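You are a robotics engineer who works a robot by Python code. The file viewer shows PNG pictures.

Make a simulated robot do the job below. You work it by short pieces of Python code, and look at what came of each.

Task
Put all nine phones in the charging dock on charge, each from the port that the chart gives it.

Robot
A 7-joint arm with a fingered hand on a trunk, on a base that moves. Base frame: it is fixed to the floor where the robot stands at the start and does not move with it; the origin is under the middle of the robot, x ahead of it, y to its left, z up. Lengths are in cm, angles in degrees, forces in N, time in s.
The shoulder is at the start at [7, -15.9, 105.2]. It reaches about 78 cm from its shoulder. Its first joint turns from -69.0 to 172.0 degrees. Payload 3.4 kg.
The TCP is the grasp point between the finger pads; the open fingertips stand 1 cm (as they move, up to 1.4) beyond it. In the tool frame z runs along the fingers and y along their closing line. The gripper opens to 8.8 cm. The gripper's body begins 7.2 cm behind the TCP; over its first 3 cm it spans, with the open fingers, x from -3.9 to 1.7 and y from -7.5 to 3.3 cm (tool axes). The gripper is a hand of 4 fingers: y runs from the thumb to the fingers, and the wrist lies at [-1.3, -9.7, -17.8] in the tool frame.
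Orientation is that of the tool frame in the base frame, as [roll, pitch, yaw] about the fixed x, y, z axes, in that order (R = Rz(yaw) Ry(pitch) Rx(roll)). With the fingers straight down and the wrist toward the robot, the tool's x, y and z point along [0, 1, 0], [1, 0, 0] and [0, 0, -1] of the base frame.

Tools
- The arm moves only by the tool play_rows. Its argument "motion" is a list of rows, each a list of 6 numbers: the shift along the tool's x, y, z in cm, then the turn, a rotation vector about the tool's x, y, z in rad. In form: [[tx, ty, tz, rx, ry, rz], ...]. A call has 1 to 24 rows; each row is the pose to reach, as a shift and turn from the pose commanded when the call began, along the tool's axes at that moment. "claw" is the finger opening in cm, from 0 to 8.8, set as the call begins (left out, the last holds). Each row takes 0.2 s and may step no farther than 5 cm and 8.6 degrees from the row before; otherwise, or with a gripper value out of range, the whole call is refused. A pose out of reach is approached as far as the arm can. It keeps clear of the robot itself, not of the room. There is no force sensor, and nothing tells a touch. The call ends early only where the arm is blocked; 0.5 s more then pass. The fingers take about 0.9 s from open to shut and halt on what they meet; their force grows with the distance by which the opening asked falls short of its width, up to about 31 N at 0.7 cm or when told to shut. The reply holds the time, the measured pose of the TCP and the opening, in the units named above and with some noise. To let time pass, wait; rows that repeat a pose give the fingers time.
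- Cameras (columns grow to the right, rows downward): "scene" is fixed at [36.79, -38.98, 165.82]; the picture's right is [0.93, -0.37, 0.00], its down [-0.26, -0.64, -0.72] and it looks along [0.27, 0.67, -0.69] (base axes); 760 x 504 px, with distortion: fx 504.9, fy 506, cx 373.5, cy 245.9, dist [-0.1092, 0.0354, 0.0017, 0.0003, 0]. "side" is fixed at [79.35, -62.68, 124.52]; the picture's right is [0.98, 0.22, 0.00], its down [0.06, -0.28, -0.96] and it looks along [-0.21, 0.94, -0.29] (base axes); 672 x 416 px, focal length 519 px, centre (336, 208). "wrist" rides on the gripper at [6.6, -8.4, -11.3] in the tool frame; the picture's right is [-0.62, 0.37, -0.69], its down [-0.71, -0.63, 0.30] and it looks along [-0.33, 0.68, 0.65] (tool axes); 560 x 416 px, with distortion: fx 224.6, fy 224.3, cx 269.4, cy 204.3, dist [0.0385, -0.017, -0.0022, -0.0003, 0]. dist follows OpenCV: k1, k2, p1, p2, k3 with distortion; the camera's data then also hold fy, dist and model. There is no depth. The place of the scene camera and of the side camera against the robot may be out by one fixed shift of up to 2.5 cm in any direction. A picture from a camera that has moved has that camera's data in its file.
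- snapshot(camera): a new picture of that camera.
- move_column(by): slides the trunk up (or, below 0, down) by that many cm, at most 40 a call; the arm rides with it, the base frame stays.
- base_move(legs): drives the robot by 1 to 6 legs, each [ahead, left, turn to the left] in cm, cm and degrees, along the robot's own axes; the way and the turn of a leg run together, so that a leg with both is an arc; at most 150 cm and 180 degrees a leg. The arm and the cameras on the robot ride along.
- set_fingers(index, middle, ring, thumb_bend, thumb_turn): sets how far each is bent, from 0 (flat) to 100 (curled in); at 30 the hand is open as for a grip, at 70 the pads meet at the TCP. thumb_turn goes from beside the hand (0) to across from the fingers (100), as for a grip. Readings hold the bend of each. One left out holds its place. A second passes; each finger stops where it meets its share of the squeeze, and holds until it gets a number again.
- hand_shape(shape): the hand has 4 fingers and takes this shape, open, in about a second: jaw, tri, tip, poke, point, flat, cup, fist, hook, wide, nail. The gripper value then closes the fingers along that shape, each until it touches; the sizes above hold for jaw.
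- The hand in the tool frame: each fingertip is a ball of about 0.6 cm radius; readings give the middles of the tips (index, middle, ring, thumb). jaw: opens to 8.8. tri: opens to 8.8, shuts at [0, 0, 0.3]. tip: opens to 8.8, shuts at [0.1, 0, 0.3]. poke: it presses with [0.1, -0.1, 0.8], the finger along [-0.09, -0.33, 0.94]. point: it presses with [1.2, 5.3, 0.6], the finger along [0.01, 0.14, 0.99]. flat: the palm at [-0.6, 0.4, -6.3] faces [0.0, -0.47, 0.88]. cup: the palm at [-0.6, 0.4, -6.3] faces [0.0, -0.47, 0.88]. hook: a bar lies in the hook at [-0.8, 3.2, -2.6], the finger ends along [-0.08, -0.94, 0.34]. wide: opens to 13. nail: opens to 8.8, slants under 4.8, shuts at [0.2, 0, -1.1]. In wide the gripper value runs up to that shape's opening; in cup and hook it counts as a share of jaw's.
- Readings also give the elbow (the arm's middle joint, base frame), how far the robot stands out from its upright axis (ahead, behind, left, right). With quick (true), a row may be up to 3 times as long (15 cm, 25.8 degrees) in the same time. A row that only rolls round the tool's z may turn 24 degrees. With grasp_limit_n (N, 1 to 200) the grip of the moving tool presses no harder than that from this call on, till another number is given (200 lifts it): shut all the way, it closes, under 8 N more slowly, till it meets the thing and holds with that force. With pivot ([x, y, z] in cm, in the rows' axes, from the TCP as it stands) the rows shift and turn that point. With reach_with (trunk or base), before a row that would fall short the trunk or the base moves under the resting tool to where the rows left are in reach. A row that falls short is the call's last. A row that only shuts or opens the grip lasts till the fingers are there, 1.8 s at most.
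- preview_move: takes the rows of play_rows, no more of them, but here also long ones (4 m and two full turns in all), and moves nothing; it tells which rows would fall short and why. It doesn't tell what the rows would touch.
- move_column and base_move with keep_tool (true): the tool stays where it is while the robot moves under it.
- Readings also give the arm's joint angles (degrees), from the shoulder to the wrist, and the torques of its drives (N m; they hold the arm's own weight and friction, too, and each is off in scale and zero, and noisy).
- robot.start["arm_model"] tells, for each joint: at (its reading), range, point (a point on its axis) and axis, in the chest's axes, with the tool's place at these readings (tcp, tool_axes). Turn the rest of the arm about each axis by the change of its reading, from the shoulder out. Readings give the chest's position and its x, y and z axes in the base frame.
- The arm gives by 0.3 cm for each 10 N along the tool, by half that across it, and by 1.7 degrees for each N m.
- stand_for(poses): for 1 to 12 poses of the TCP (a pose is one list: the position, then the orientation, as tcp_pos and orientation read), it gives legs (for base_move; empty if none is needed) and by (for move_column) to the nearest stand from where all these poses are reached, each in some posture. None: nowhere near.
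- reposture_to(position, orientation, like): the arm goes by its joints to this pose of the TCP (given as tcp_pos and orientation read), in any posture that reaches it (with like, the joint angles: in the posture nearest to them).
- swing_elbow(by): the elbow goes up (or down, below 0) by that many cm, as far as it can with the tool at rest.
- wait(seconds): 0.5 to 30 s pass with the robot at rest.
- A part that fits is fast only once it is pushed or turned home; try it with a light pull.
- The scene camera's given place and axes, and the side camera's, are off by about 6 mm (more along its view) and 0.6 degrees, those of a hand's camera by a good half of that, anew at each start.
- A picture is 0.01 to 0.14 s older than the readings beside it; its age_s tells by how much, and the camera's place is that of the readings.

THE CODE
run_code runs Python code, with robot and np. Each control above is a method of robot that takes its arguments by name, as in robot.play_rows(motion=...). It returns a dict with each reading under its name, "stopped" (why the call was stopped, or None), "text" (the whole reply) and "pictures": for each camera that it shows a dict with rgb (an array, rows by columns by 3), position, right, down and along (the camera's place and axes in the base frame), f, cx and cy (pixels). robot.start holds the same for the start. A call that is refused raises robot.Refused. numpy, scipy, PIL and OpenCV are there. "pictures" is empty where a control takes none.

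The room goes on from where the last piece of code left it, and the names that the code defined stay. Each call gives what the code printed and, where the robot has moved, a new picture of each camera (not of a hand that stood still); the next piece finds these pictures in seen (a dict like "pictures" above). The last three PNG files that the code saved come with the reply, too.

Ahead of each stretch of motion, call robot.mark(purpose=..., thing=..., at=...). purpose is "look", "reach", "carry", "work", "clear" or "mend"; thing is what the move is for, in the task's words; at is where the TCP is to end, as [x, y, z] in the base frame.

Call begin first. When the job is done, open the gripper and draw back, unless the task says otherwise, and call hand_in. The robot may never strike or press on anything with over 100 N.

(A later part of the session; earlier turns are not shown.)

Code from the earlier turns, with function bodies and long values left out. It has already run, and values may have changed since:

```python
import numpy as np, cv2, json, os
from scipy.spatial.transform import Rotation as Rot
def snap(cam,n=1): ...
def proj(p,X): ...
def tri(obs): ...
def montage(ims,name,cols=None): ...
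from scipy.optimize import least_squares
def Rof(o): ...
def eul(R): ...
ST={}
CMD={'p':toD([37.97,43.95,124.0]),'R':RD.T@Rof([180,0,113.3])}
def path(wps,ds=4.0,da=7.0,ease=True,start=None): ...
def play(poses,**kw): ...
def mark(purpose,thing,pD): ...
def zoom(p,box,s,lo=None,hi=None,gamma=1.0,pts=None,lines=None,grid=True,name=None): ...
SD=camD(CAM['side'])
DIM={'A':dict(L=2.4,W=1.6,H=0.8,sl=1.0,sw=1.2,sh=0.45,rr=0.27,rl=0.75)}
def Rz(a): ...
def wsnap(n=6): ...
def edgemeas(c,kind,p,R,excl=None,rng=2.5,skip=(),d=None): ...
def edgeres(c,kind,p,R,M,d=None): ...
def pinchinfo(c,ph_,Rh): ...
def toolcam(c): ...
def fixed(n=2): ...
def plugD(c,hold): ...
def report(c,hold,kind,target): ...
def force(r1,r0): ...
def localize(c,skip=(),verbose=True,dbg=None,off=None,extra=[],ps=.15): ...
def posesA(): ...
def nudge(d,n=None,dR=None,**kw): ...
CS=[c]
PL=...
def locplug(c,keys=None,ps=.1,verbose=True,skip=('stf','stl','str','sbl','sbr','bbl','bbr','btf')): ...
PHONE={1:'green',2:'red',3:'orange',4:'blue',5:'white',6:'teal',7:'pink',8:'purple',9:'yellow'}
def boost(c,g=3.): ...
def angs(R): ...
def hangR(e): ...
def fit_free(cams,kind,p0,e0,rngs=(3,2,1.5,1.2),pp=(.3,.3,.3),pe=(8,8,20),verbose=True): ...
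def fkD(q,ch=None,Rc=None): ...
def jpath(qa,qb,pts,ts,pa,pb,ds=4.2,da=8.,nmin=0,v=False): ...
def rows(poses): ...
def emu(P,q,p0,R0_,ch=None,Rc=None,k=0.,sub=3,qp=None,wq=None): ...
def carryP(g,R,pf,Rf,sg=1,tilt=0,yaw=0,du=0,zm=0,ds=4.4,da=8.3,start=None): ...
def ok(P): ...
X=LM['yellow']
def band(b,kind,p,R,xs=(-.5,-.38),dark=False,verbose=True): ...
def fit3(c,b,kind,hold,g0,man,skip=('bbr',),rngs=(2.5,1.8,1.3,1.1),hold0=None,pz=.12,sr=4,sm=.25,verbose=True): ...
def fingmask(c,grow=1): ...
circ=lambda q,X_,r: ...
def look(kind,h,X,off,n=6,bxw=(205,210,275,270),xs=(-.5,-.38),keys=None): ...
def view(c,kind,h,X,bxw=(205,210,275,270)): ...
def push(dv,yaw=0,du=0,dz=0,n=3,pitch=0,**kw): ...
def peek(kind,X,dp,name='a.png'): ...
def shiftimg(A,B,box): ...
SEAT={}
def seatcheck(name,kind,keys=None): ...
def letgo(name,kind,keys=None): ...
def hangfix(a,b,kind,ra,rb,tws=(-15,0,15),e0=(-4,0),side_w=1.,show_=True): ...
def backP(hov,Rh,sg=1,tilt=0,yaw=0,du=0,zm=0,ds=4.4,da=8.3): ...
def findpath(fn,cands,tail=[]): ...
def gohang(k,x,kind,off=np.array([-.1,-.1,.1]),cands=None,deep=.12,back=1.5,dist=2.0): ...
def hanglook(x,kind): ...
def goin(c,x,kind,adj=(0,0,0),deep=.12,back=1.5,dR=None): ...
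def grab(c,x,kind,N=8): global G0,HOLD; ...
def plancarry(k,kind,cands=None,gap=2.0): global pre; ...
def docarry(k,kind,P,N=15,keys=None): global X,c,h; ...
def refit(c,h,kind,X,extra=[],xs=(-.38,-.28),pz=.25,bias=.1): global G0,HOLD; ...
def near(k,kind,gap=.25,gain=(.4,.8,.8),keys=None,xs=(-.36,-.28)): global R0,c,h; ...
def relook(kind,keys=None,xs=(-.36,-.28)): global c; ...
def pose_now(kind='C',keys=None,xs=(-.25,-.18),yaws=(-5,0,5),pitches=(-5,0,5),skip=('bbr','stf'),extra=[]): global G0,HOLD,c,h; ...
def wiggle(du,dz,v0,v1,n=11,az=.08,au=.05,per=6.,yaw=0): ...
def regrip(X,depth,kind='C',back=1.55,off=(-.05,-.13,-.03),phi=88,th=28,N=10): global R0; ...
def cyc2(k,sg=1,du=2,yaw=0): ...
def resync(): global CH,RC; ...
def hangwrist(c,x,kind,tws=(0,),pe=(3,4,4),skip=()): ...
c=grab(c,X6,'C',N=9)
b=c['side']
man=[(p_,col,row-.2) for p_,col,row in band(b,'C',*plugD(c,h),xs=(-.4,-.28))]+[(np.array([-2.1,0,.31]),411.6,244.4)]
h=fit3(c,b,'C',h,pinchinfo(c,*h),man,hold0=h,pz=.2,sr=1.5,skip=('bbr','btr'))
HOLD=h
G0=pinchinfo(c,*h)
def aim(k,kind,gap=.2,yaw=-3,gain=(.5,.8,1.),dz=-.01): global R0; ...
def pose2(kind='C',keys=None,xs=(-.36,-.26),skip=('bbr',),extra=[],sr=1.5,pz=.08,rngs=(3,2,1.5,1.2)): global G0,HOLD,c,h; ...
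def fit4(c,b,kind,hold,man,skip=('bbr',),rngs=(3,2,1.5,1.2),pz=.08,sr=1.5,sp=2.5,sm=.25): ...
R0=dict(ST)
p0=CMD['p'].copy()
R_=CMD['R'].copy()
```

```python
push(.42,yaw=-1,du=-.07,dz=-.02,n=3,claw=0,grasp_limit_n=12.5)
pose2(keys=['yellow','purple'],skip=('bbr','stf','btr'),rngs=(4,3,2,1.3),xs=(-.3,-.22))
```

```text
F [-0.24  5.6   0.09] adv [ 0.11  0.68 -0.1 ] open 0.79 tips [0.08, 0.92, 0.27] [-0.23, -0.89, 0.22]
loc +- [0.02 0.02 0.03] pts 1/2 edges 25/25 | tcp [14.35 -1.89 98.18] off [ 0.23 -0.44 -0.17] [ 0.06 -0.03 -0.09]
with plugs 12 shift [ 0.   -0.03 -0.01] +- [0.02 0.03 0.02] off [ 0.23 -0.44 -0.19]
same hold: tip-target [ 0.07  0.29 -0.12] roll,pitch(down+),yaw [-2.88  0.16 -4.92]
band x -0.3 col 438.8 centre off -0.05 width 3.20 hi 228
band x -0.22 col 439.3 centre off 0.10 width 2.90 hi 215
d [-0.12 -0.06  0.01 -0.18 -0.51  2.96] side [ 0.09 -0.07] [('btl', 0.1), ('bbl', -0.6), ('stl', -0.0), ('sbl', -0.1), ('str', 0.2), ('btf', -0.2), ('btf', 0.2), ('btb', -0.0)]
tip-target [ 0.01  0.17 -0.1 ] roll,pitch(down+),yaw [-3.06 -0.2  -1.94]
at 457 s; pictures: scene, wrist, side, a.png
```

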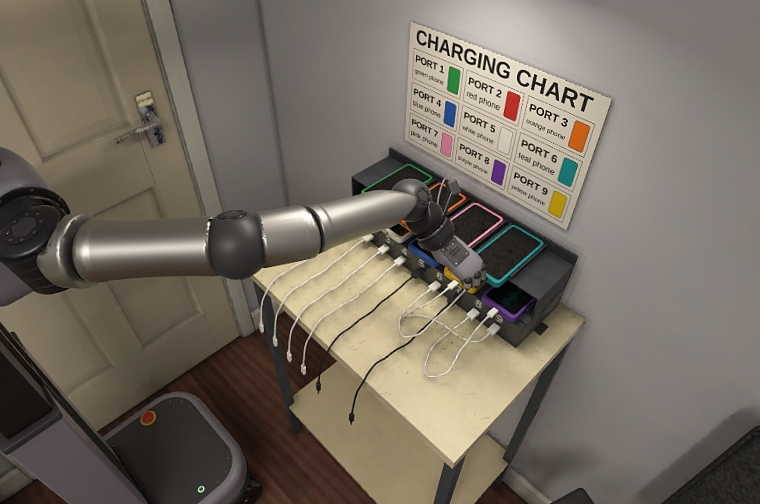

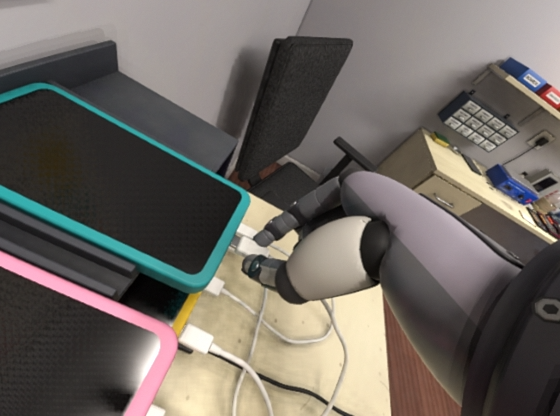

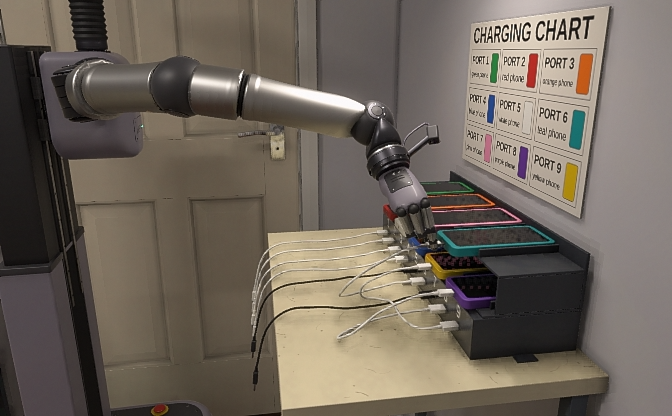

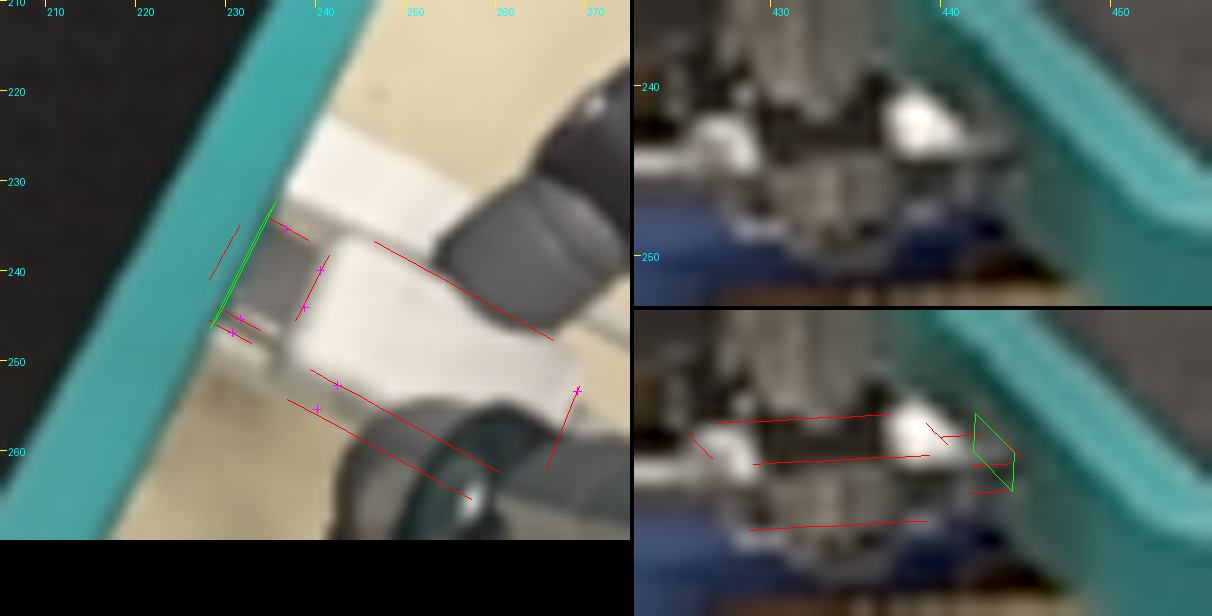

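```python
push(.55,yaw=-2.5,du=-.2,dz=.16,n=3,claw=0,grasp_limit_n=16)
push(.65,yaw=-2,du=-.14,dz=.08,n=3,claw=0,grasp_limit_n=20);c1=peek('C',X,.66)
```

```text
F [-1.68 10.21 -0.38] adv [-0.11  0.94  0.38] open 0.77 tips [-0.03, 0.97, 0.23] [-0.33, -0.78, 0.09]
F [ 0.96 14.07  0.4 ] adv [-0.1   1.51  0.43] open 0.71 tips [0.11, 0.98, 0.33] [-0.28, -0.68, 0.09]
at 459 s; pictures: scene, wrist, side, a.png
```

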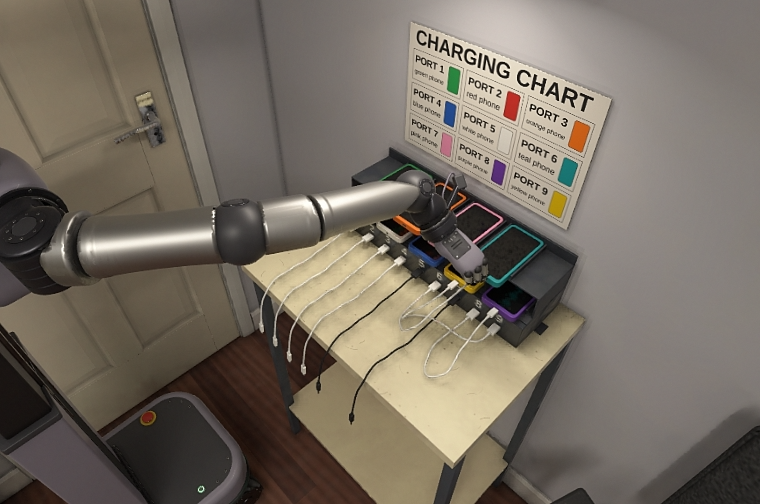

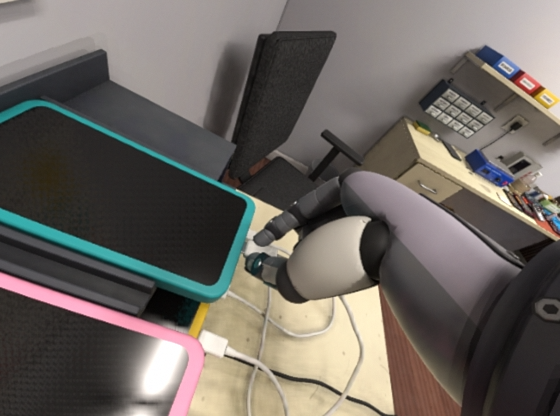

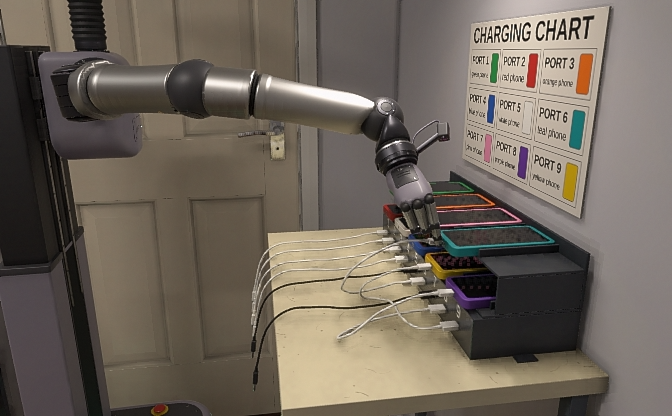

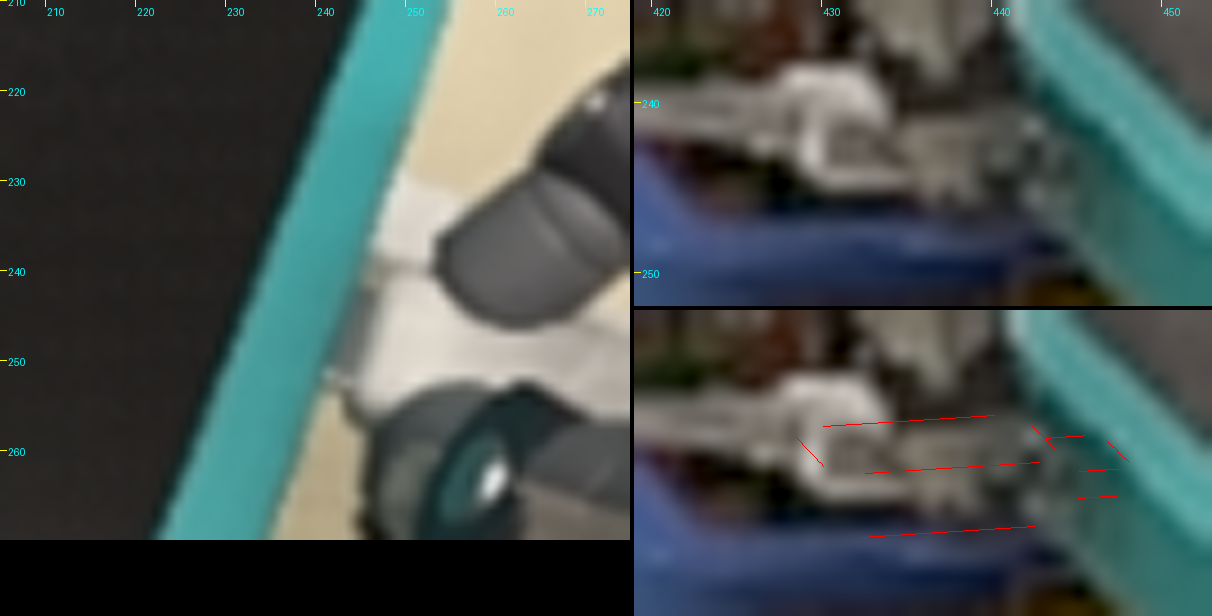

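```python
A=CS[-1]['side'];B=c1['side']
print('teal near corner',shiftimg(A['avg'],B['avg'],(447,245,470,260)),'teal far end',shiftimg(A['avg'],B['avg'],(540,232,562,252)))
montage([zoom(A,(410,215,570,270),7,gamma=.8),zoom(B,(410,215,570,270),7,gamma=.8)],'a.png',1)
```

```text
teal near corner [0.01 0.02 0.99] teal far end [ 0.03 -0.01  1.  ]
at 459 s; pictures: a.png
```

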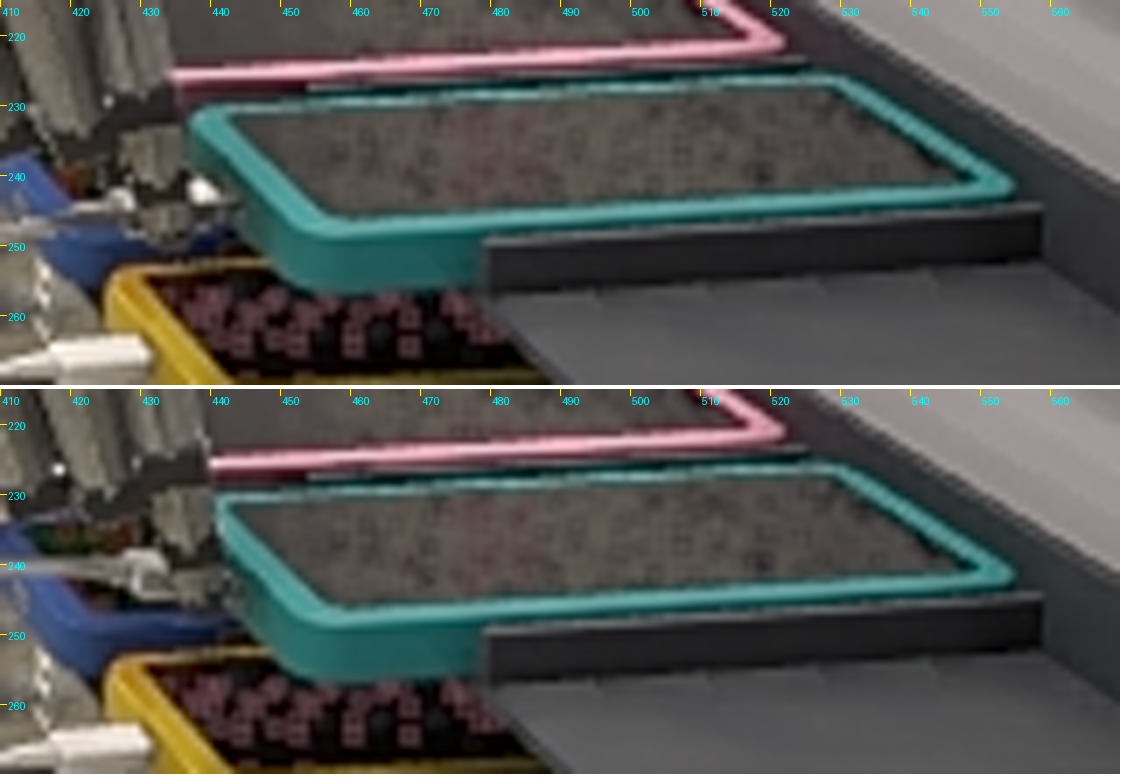

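```python
push(.1,yaw=1,du=.08,dz=-.42,n=4);c1=peek('C',X,.66)
```

```text
F [ 1.81 13.28 -3.44] adv [-0.05  1.62  0.08] open 0.71 tips [0.01, 1.06, 0.29] [-0.15, -0.71, 0.18]
at 460 s; pictures: scene, wrist, side, a.png
```

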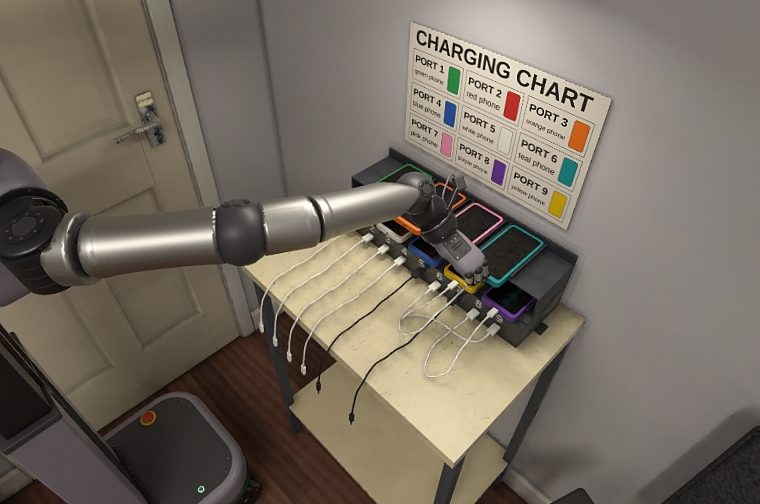

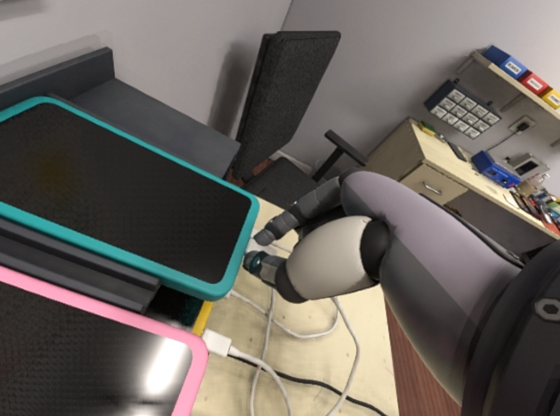

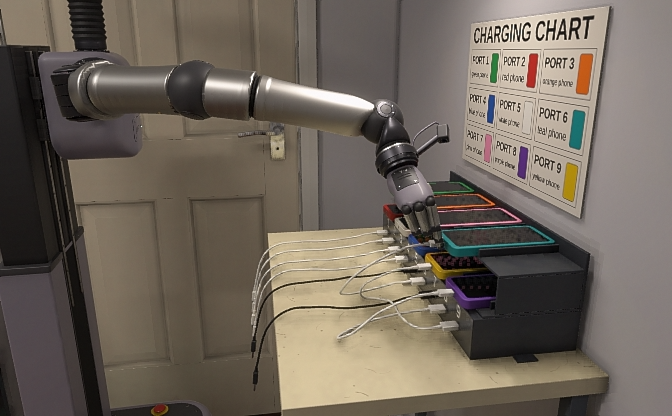

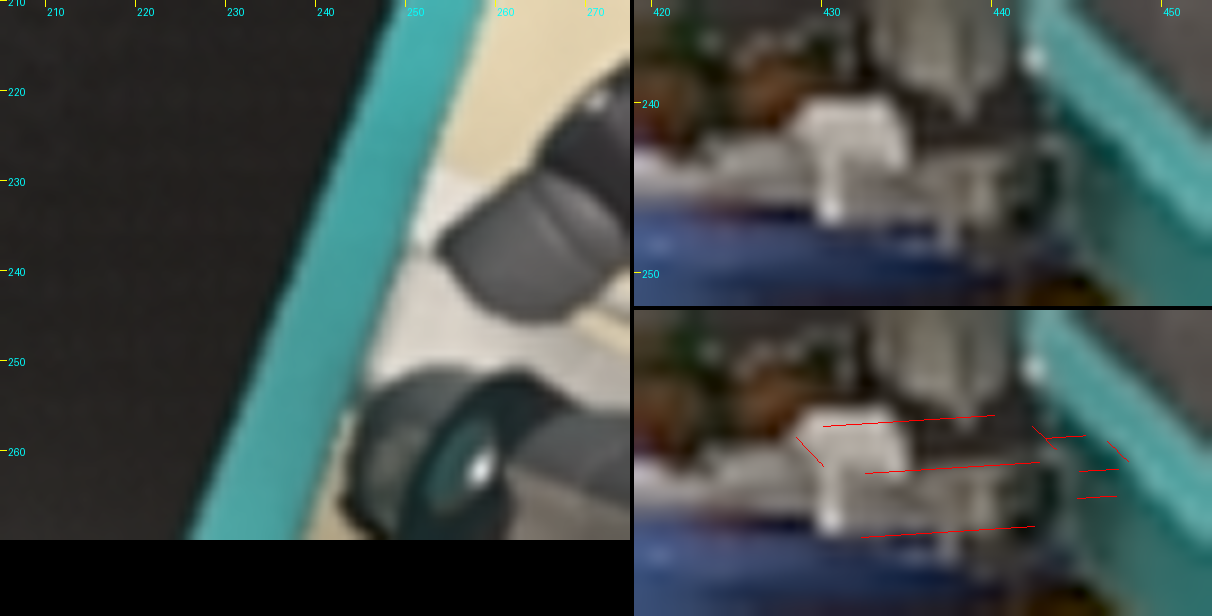

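```python
push(-1.75,yaw=4.5,du=.33,dz=.12,n=5);c1=peek('C',X,.66,'c.png')
```

```text
F [ 0.32 -4.05  0.29] adv [-0.25  0.57 -0.1 ] open 0.79 tips [0.12, 0.82, 0.27] [0.52, -0.89, 0.22]
at 462 s; pictures: scene, wrist, side, c.png
```

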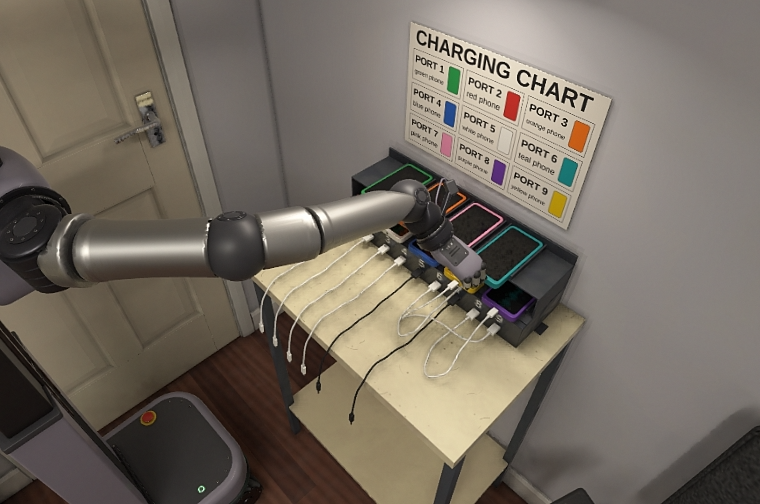

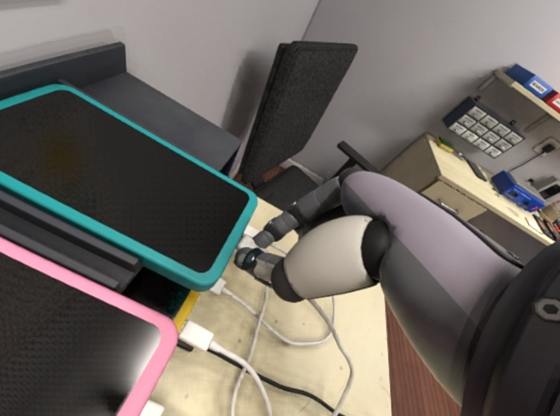

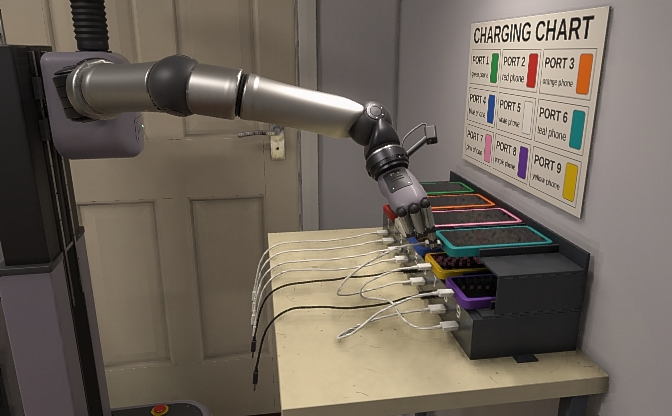

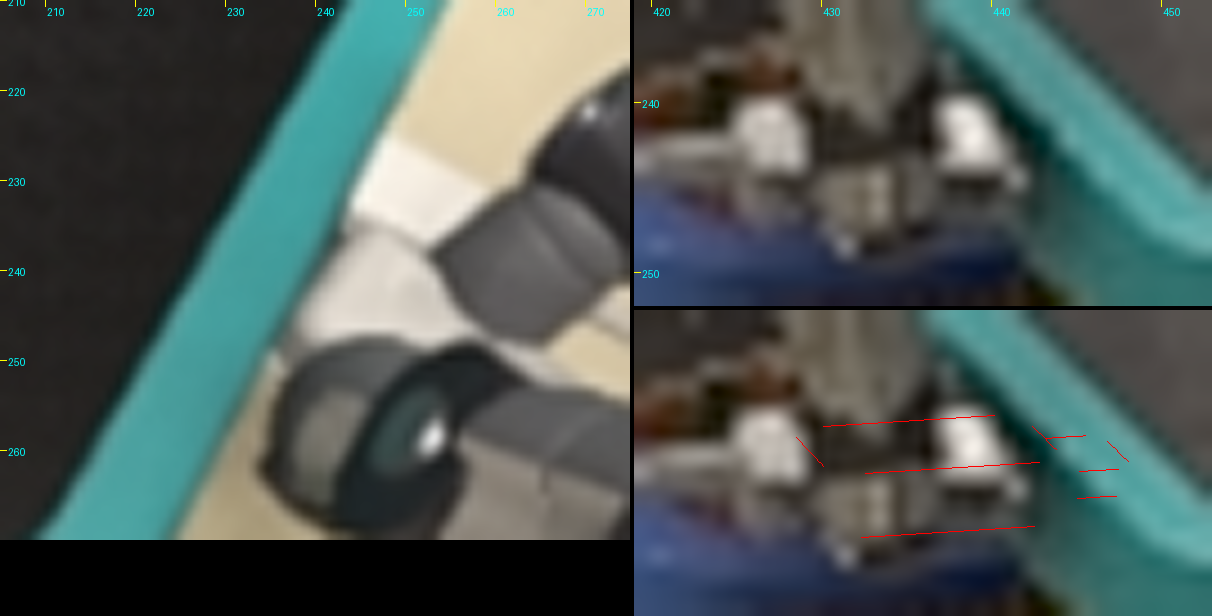

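```python
B=c1['side'];print('teal shift px',shiftimg(A['avg'],B['avg'],(447,245,470,260)))
push(1.25,yaw=-3,du=-.15,dz=-.08,n=4);c1=peek('C',X,.66,'c.png');B=c1['side'];print('teal shift px',shiftimg(A['avg'],B['avg'],(447,245,470,260)))
```

```text
teal shift px [-0.34  0.21  0.98]
F [ 0.7   5.73 -2.05] adv [-0.09  1.35  0.06] open 0.75 tips [0.12, 0.82, 0.27] [0.22, -0.88, 0.19]
teal shift px [-0.05  0.08  0.99]
at 463 s; pictures: scene, wrist, side, c.png
```

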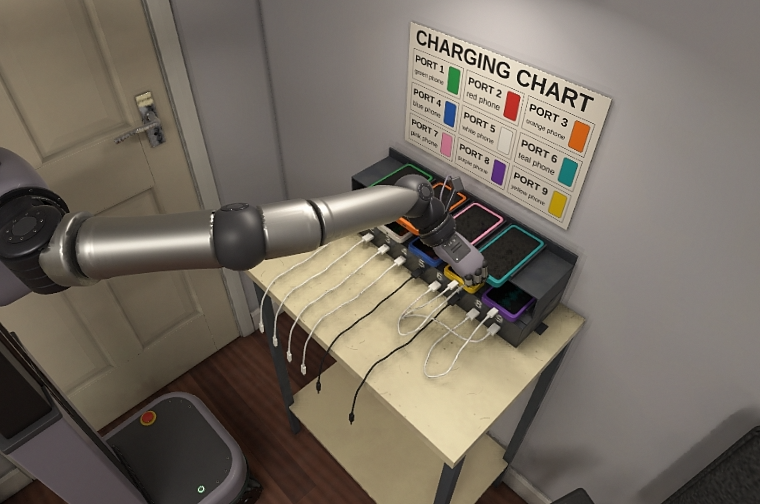

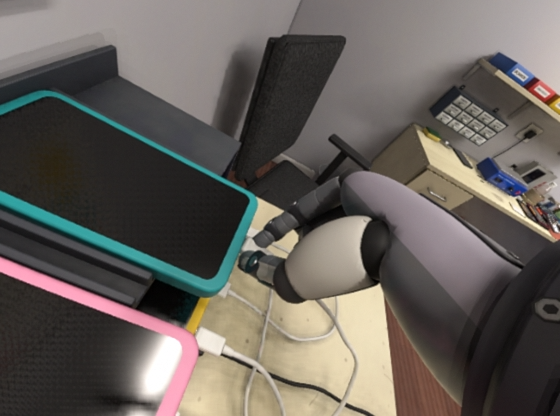

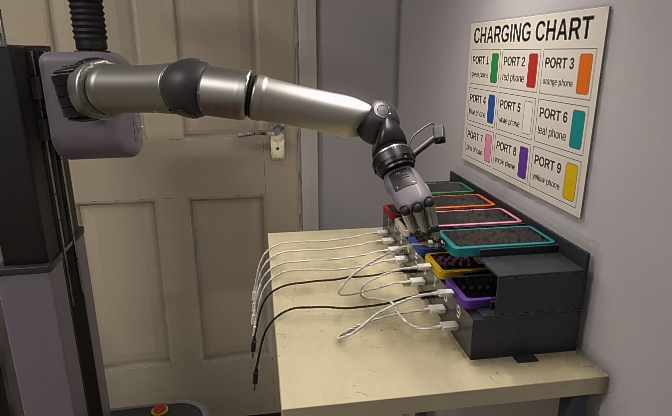

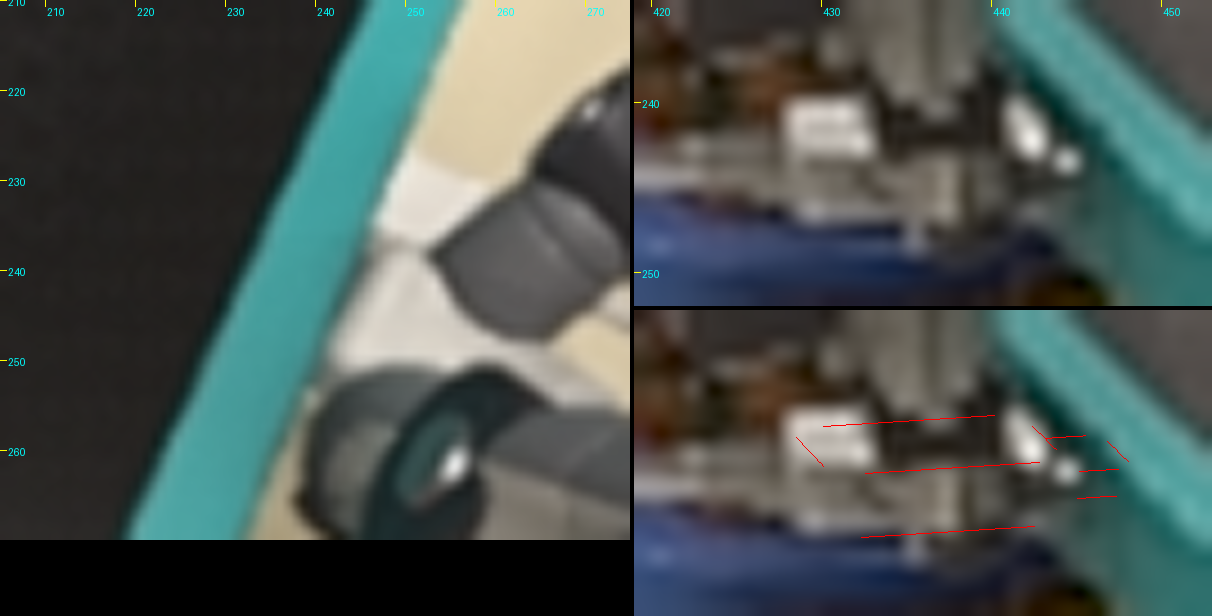

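```python
push(.4,yaw=0,du=.08,dz=0,n=2)
play([(CMD['p']+[.1,-.55,.05],CMD['R'])],claw=2.0,grasp_limit_n=12)
c=letgo('teal','C',keys=['yellow','purple']);PL['teal']=SEAT['teal']
a,b=fixed(8);print('teal shift px',shiftimg(A['avg'],b['avg'],(447,245,470,260)))
```

```text
F [ 0.64  9.87 -3.07] adv [0.13 1.64 0.07] open 0.74 tips [0.07, 0.88, 0.29] [-0.12, -0.98, 0.13]
t 466.6 tcpD [ 14.14  -4.16 100.96] ori [179.8, -22.7, 13.5] open 2.18 stopped None 
 q [105.5, 59.7, 61.3, 61.7, 61.1, 70.9, -62.2] tau [12.76, -2.2, 4.46, -1.94, -0.35, -0.03, -0.22] 
 tips [[-0.02, 1.55, 0.26], [-0.83, -0.36, -4.08], [-2.11, -0.64, -4.57], [0.01, -1.67, 0.22]] bend [61.0, 93.0, 95.0, 60.0, 100.0] elbow [  1.   -39.52 121.1 ] chest [-0.89, 33.7, 118.0]
loc +- [0.02 0.02 0.03] pts 1/2 edges 23/26 | tcp [ 14.11  -4.28 100.87] off [-0.1   0.12  0.01] [ 0.08 -0.33 -0.07]
with plugs 13 shift [ 0.01 -0.01 -0.03] +- [0.02 0.02 0.03] off [-0.08  0.13 -0.02]
depth,du,dz,roll,pitch,yaw [ 0.65 -0.07 -0.01  0.33 -6.14 -1.07] +- [0.02 0.03 0.03 1.5  5.18 2.5 ] rms 0.22 9
teal shift px [-0.18 -0.08  0.98]
at 467 s; pictures: scene, wrist, side, b.png, a.png
```

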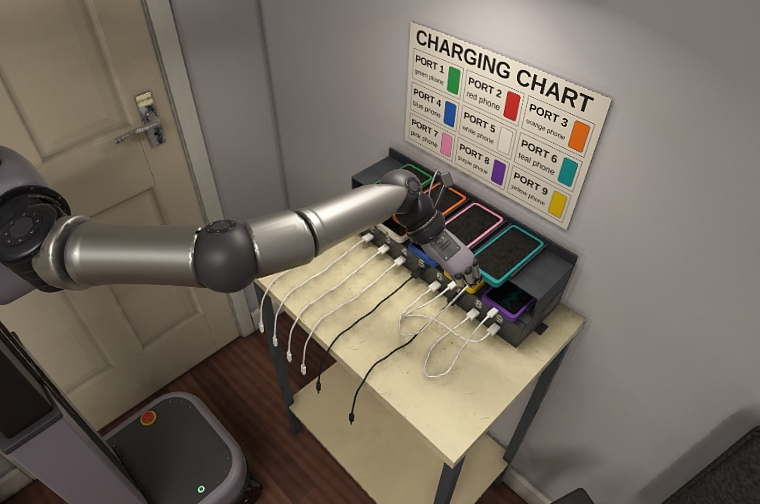

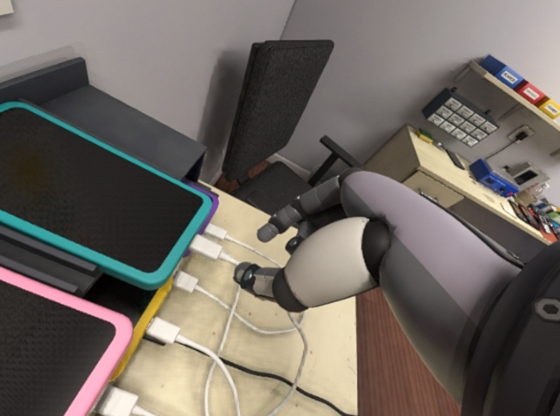

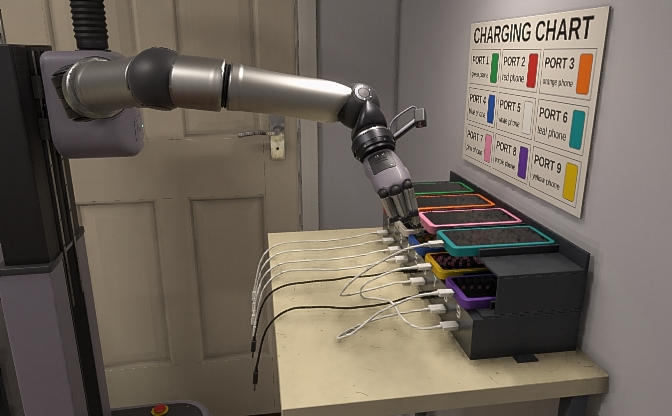

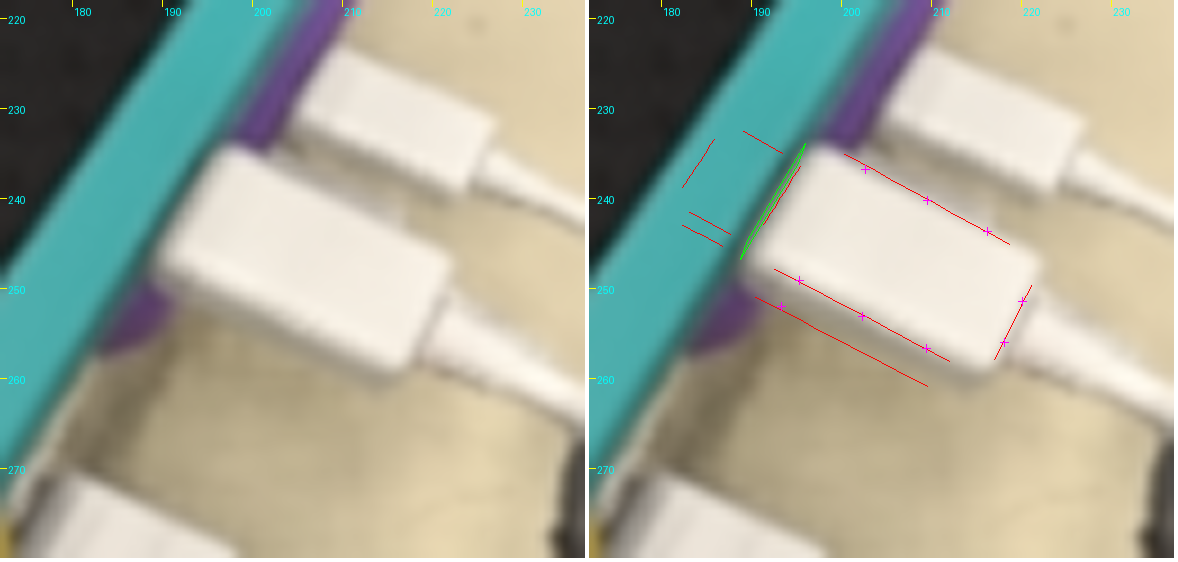

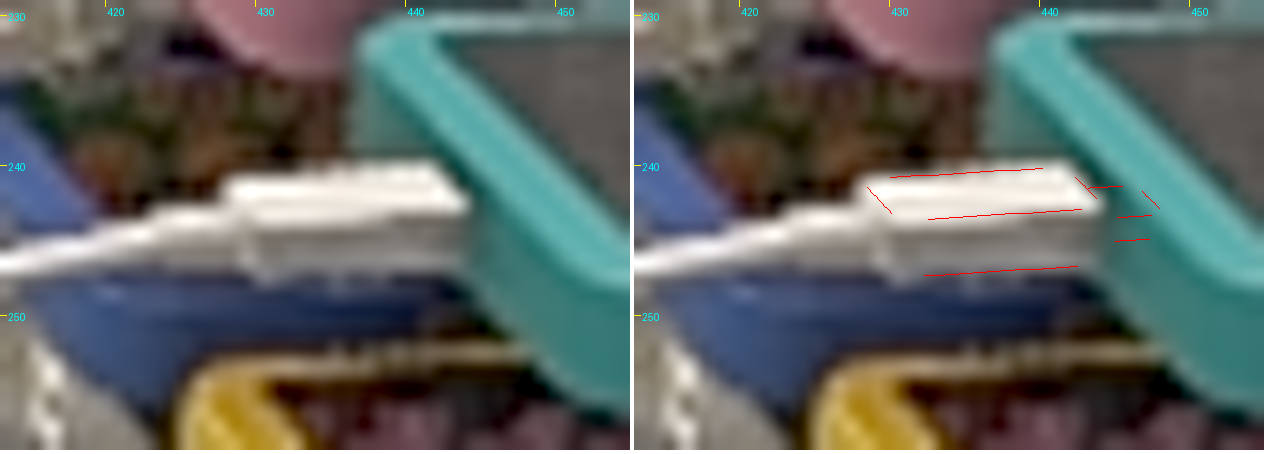

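```python
a,b=fixed(16)
montage([zoom(a,(280,345,330,400),11,gamma=.9),zoom(b,(238,300,278,360),11,gamma=.8)],'a.png',2)
```

```text
at 467 s; pictures: a.png
```

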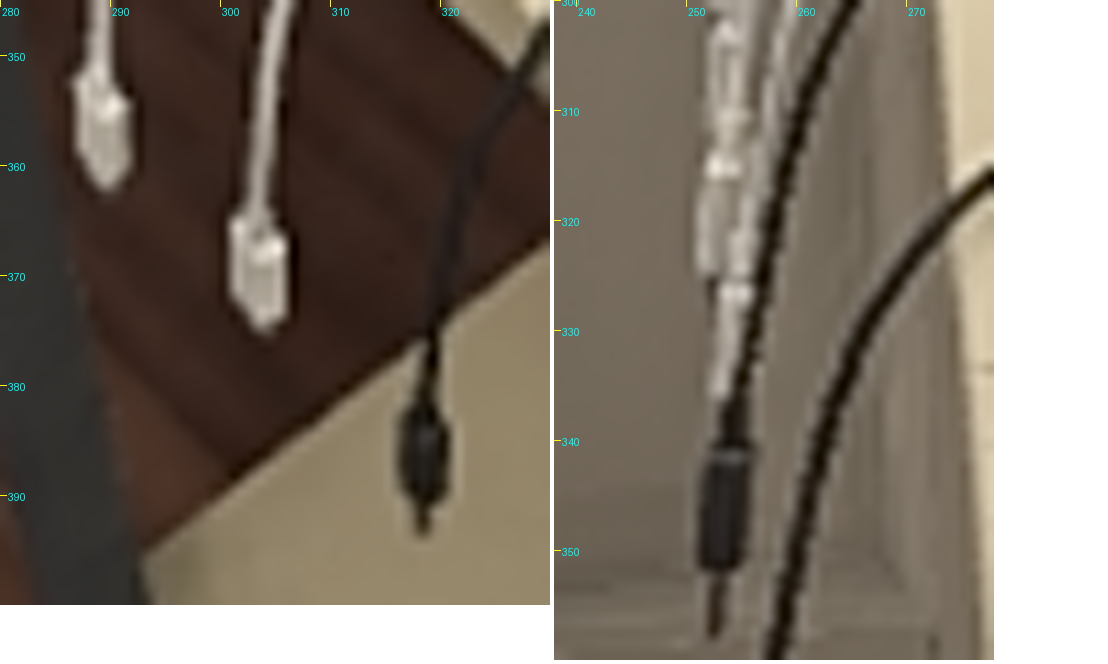

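```python
def hangscene(a,b,kind,ra,rb,tws=(-12,0,12),tilt=-7):
    Xr,res=tri([(a,ra),(b,rb)]);print(Xr,res);x0=np.r_[Xr+hangR([tilt,0,0])[:,0]*DIM[kind]['L'],tilt,0,0];out=[]
    for tw in tws:
        aa=boost(a,1.5);x,sc=fit_free([(aa,None,('stf','btf','stl','str','sbl','sbr','btb'),1.)],kind,x0[:3],[tilt,0,tw],rngs=(1.2,1.),pp=(.08,.06,.06),pe=(2,3,15));out.append((sc,x,aa['M']))
    return x0
X4=hangscene(a,b,'C',(303.6,366.3),(254.5,325.7))
c=gohang(4,X4,'C',off=np.array([.1,.1,-.1]),deep=0.,cands=[(1,0,0,2),(1,5,18,3),(1,0,20,0),(1,10,20,4),(1,0,-15,0)],dist=2.2)
X4w=hangwrist(c,X4,'C',tws=(-8,0,8))
```

```text
[ -5.15 -28.31  76.02] [array([-0.2,  0.5]), array([ 0.5, -0.3])]
hang [ -5.16 -28.57  73.9   -6.82  -0.21 -17.62] +- [0.07 0.05 0.06 1.89 2.88 4.91] score 2.5 of [3]
hang [ -5.16 -28.57  73.9   -6.85  -0.21 -16.94] +- [0.07 0.05 0.06 1.89 2.87 5.2 ] score 2.5 of [3]
hang [ -5.13 -28.55  73.9   -7.25   0.33  -4.8 ] +- [0.07 0.05 0.06 1.93 2.85 7.63] score 2.3 of [3]
(1, 0, 0, 2) 21 OK
t 471.9 tcpD [ -5.47 -30.71  75.95] ori [180.0, 58.2, -158.6] open 2.34 stopped None 
 q [131.3, 137.2, 18.6, 97.3, 134.6, 43.5, 2.1] tau [0.0, -5.28, 3.4, 1.78, 0.3, 0.28, -0.2] 
 tips [[-0.01, 1.7, 0.24], [-0.83, -0.36, -4.08], [-2.11, -0.64, -4.57], [0.01, -1.78, 0.18]] bend [60.0, 93.0, 95.0, 60.0, 100.0] elbow [ -1.66 -68.93 102.85] chest [-0.95, 33.6, 117.78]
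tips [[ -7.2  -30.53  75.66]
 [ -3.72 -30.6   75.69]] cmd off [-0.15  0.13 -0.2 ]
hang [ -5.03 -28.56  73.92  -8.17  -1.7  -12.49] +- [0.03 0.05 0.03 2.92 2.09 1.83] score 8.9 of [11]
hang [ -5.03 -28.55  73.88 -10.25  -3.45 -11.91] +- [0.03 0.05 0.03 4.32 2.91 1.83] score 9.7 of [12]
hang [ -4.99 -28.59  73.96  -6.69   1.11  22.42] +- [0.03 0.06 0.02 2.93 1.16 2.47] score 9.6 of [13]
at 472 s; pictures: scene, wrist, side, a.png, b.png
```

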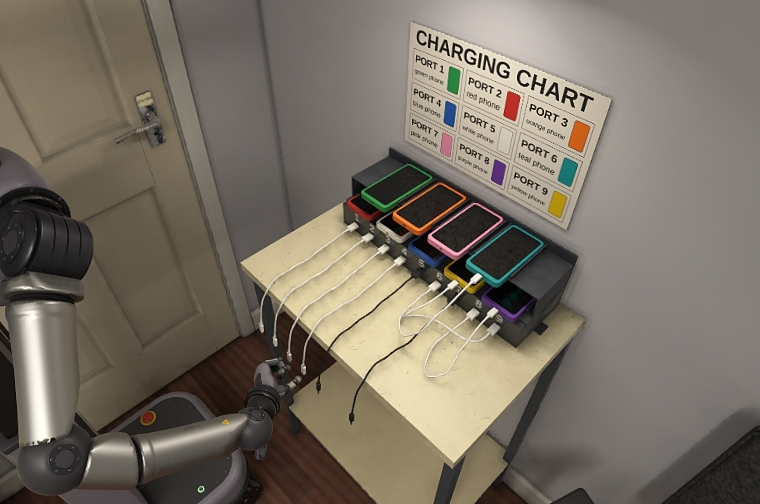

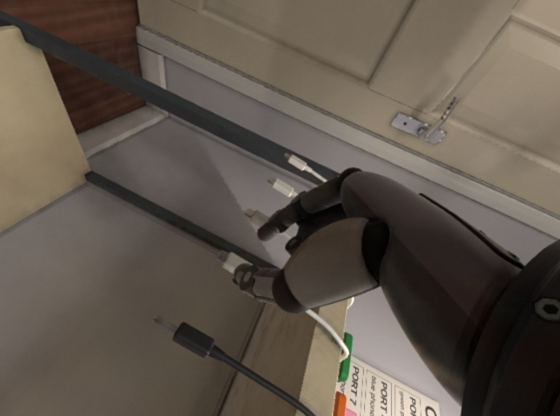

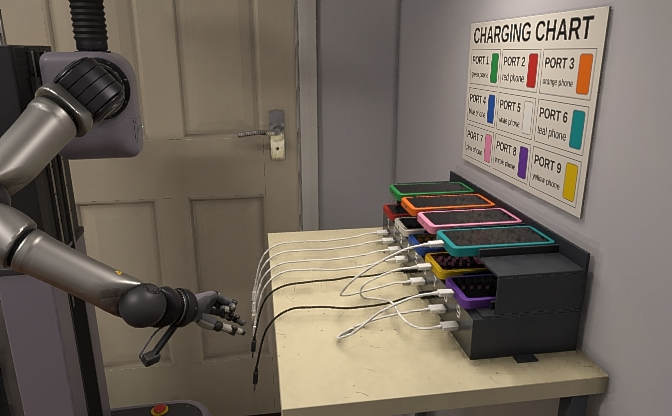

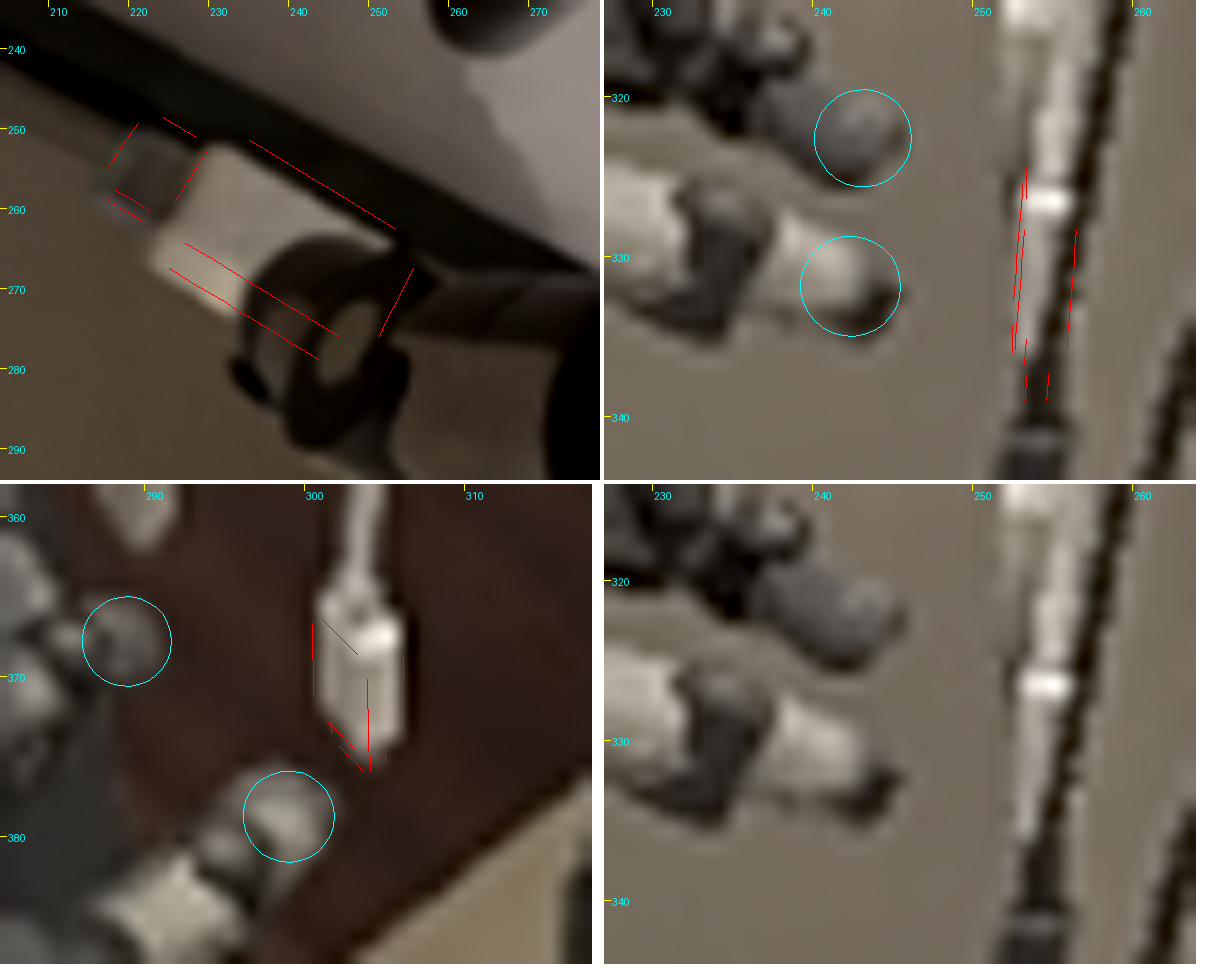

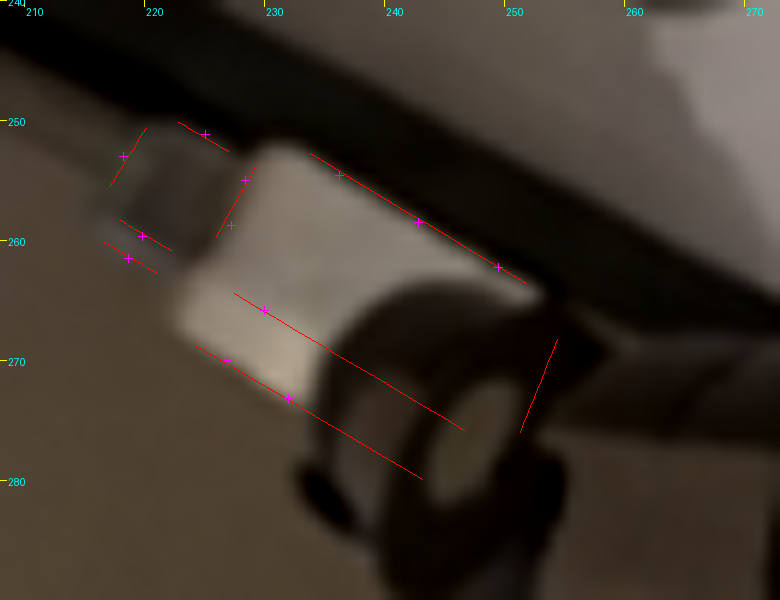

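```python
import inspect
X4=X4w.copy();X4[3:]=[-7.5,-1.5,-4]
c=goin(c,X4,'C',deep=0,adj=(0,-.1,0),dR=Rz(-4))
Rpl=hangR(X4[3:]);print('want',X4[:3]-Rpl[:,0]*1.5,'mid',c['tp'].mean(0))
```

```text
move [ 0.39  2.11 -0.3 ]
tips [[ -6.68 -28.32  75.3 ]
 [ -3.21 -28.62  75.32]] cmd off [-0.04  0.12 -0.26]
want [ -5.07 -28.36  75.37] mid [ -4.94 -28.47  75.31]
at 473 s; pictures: scene, wrist, side, a.png
```

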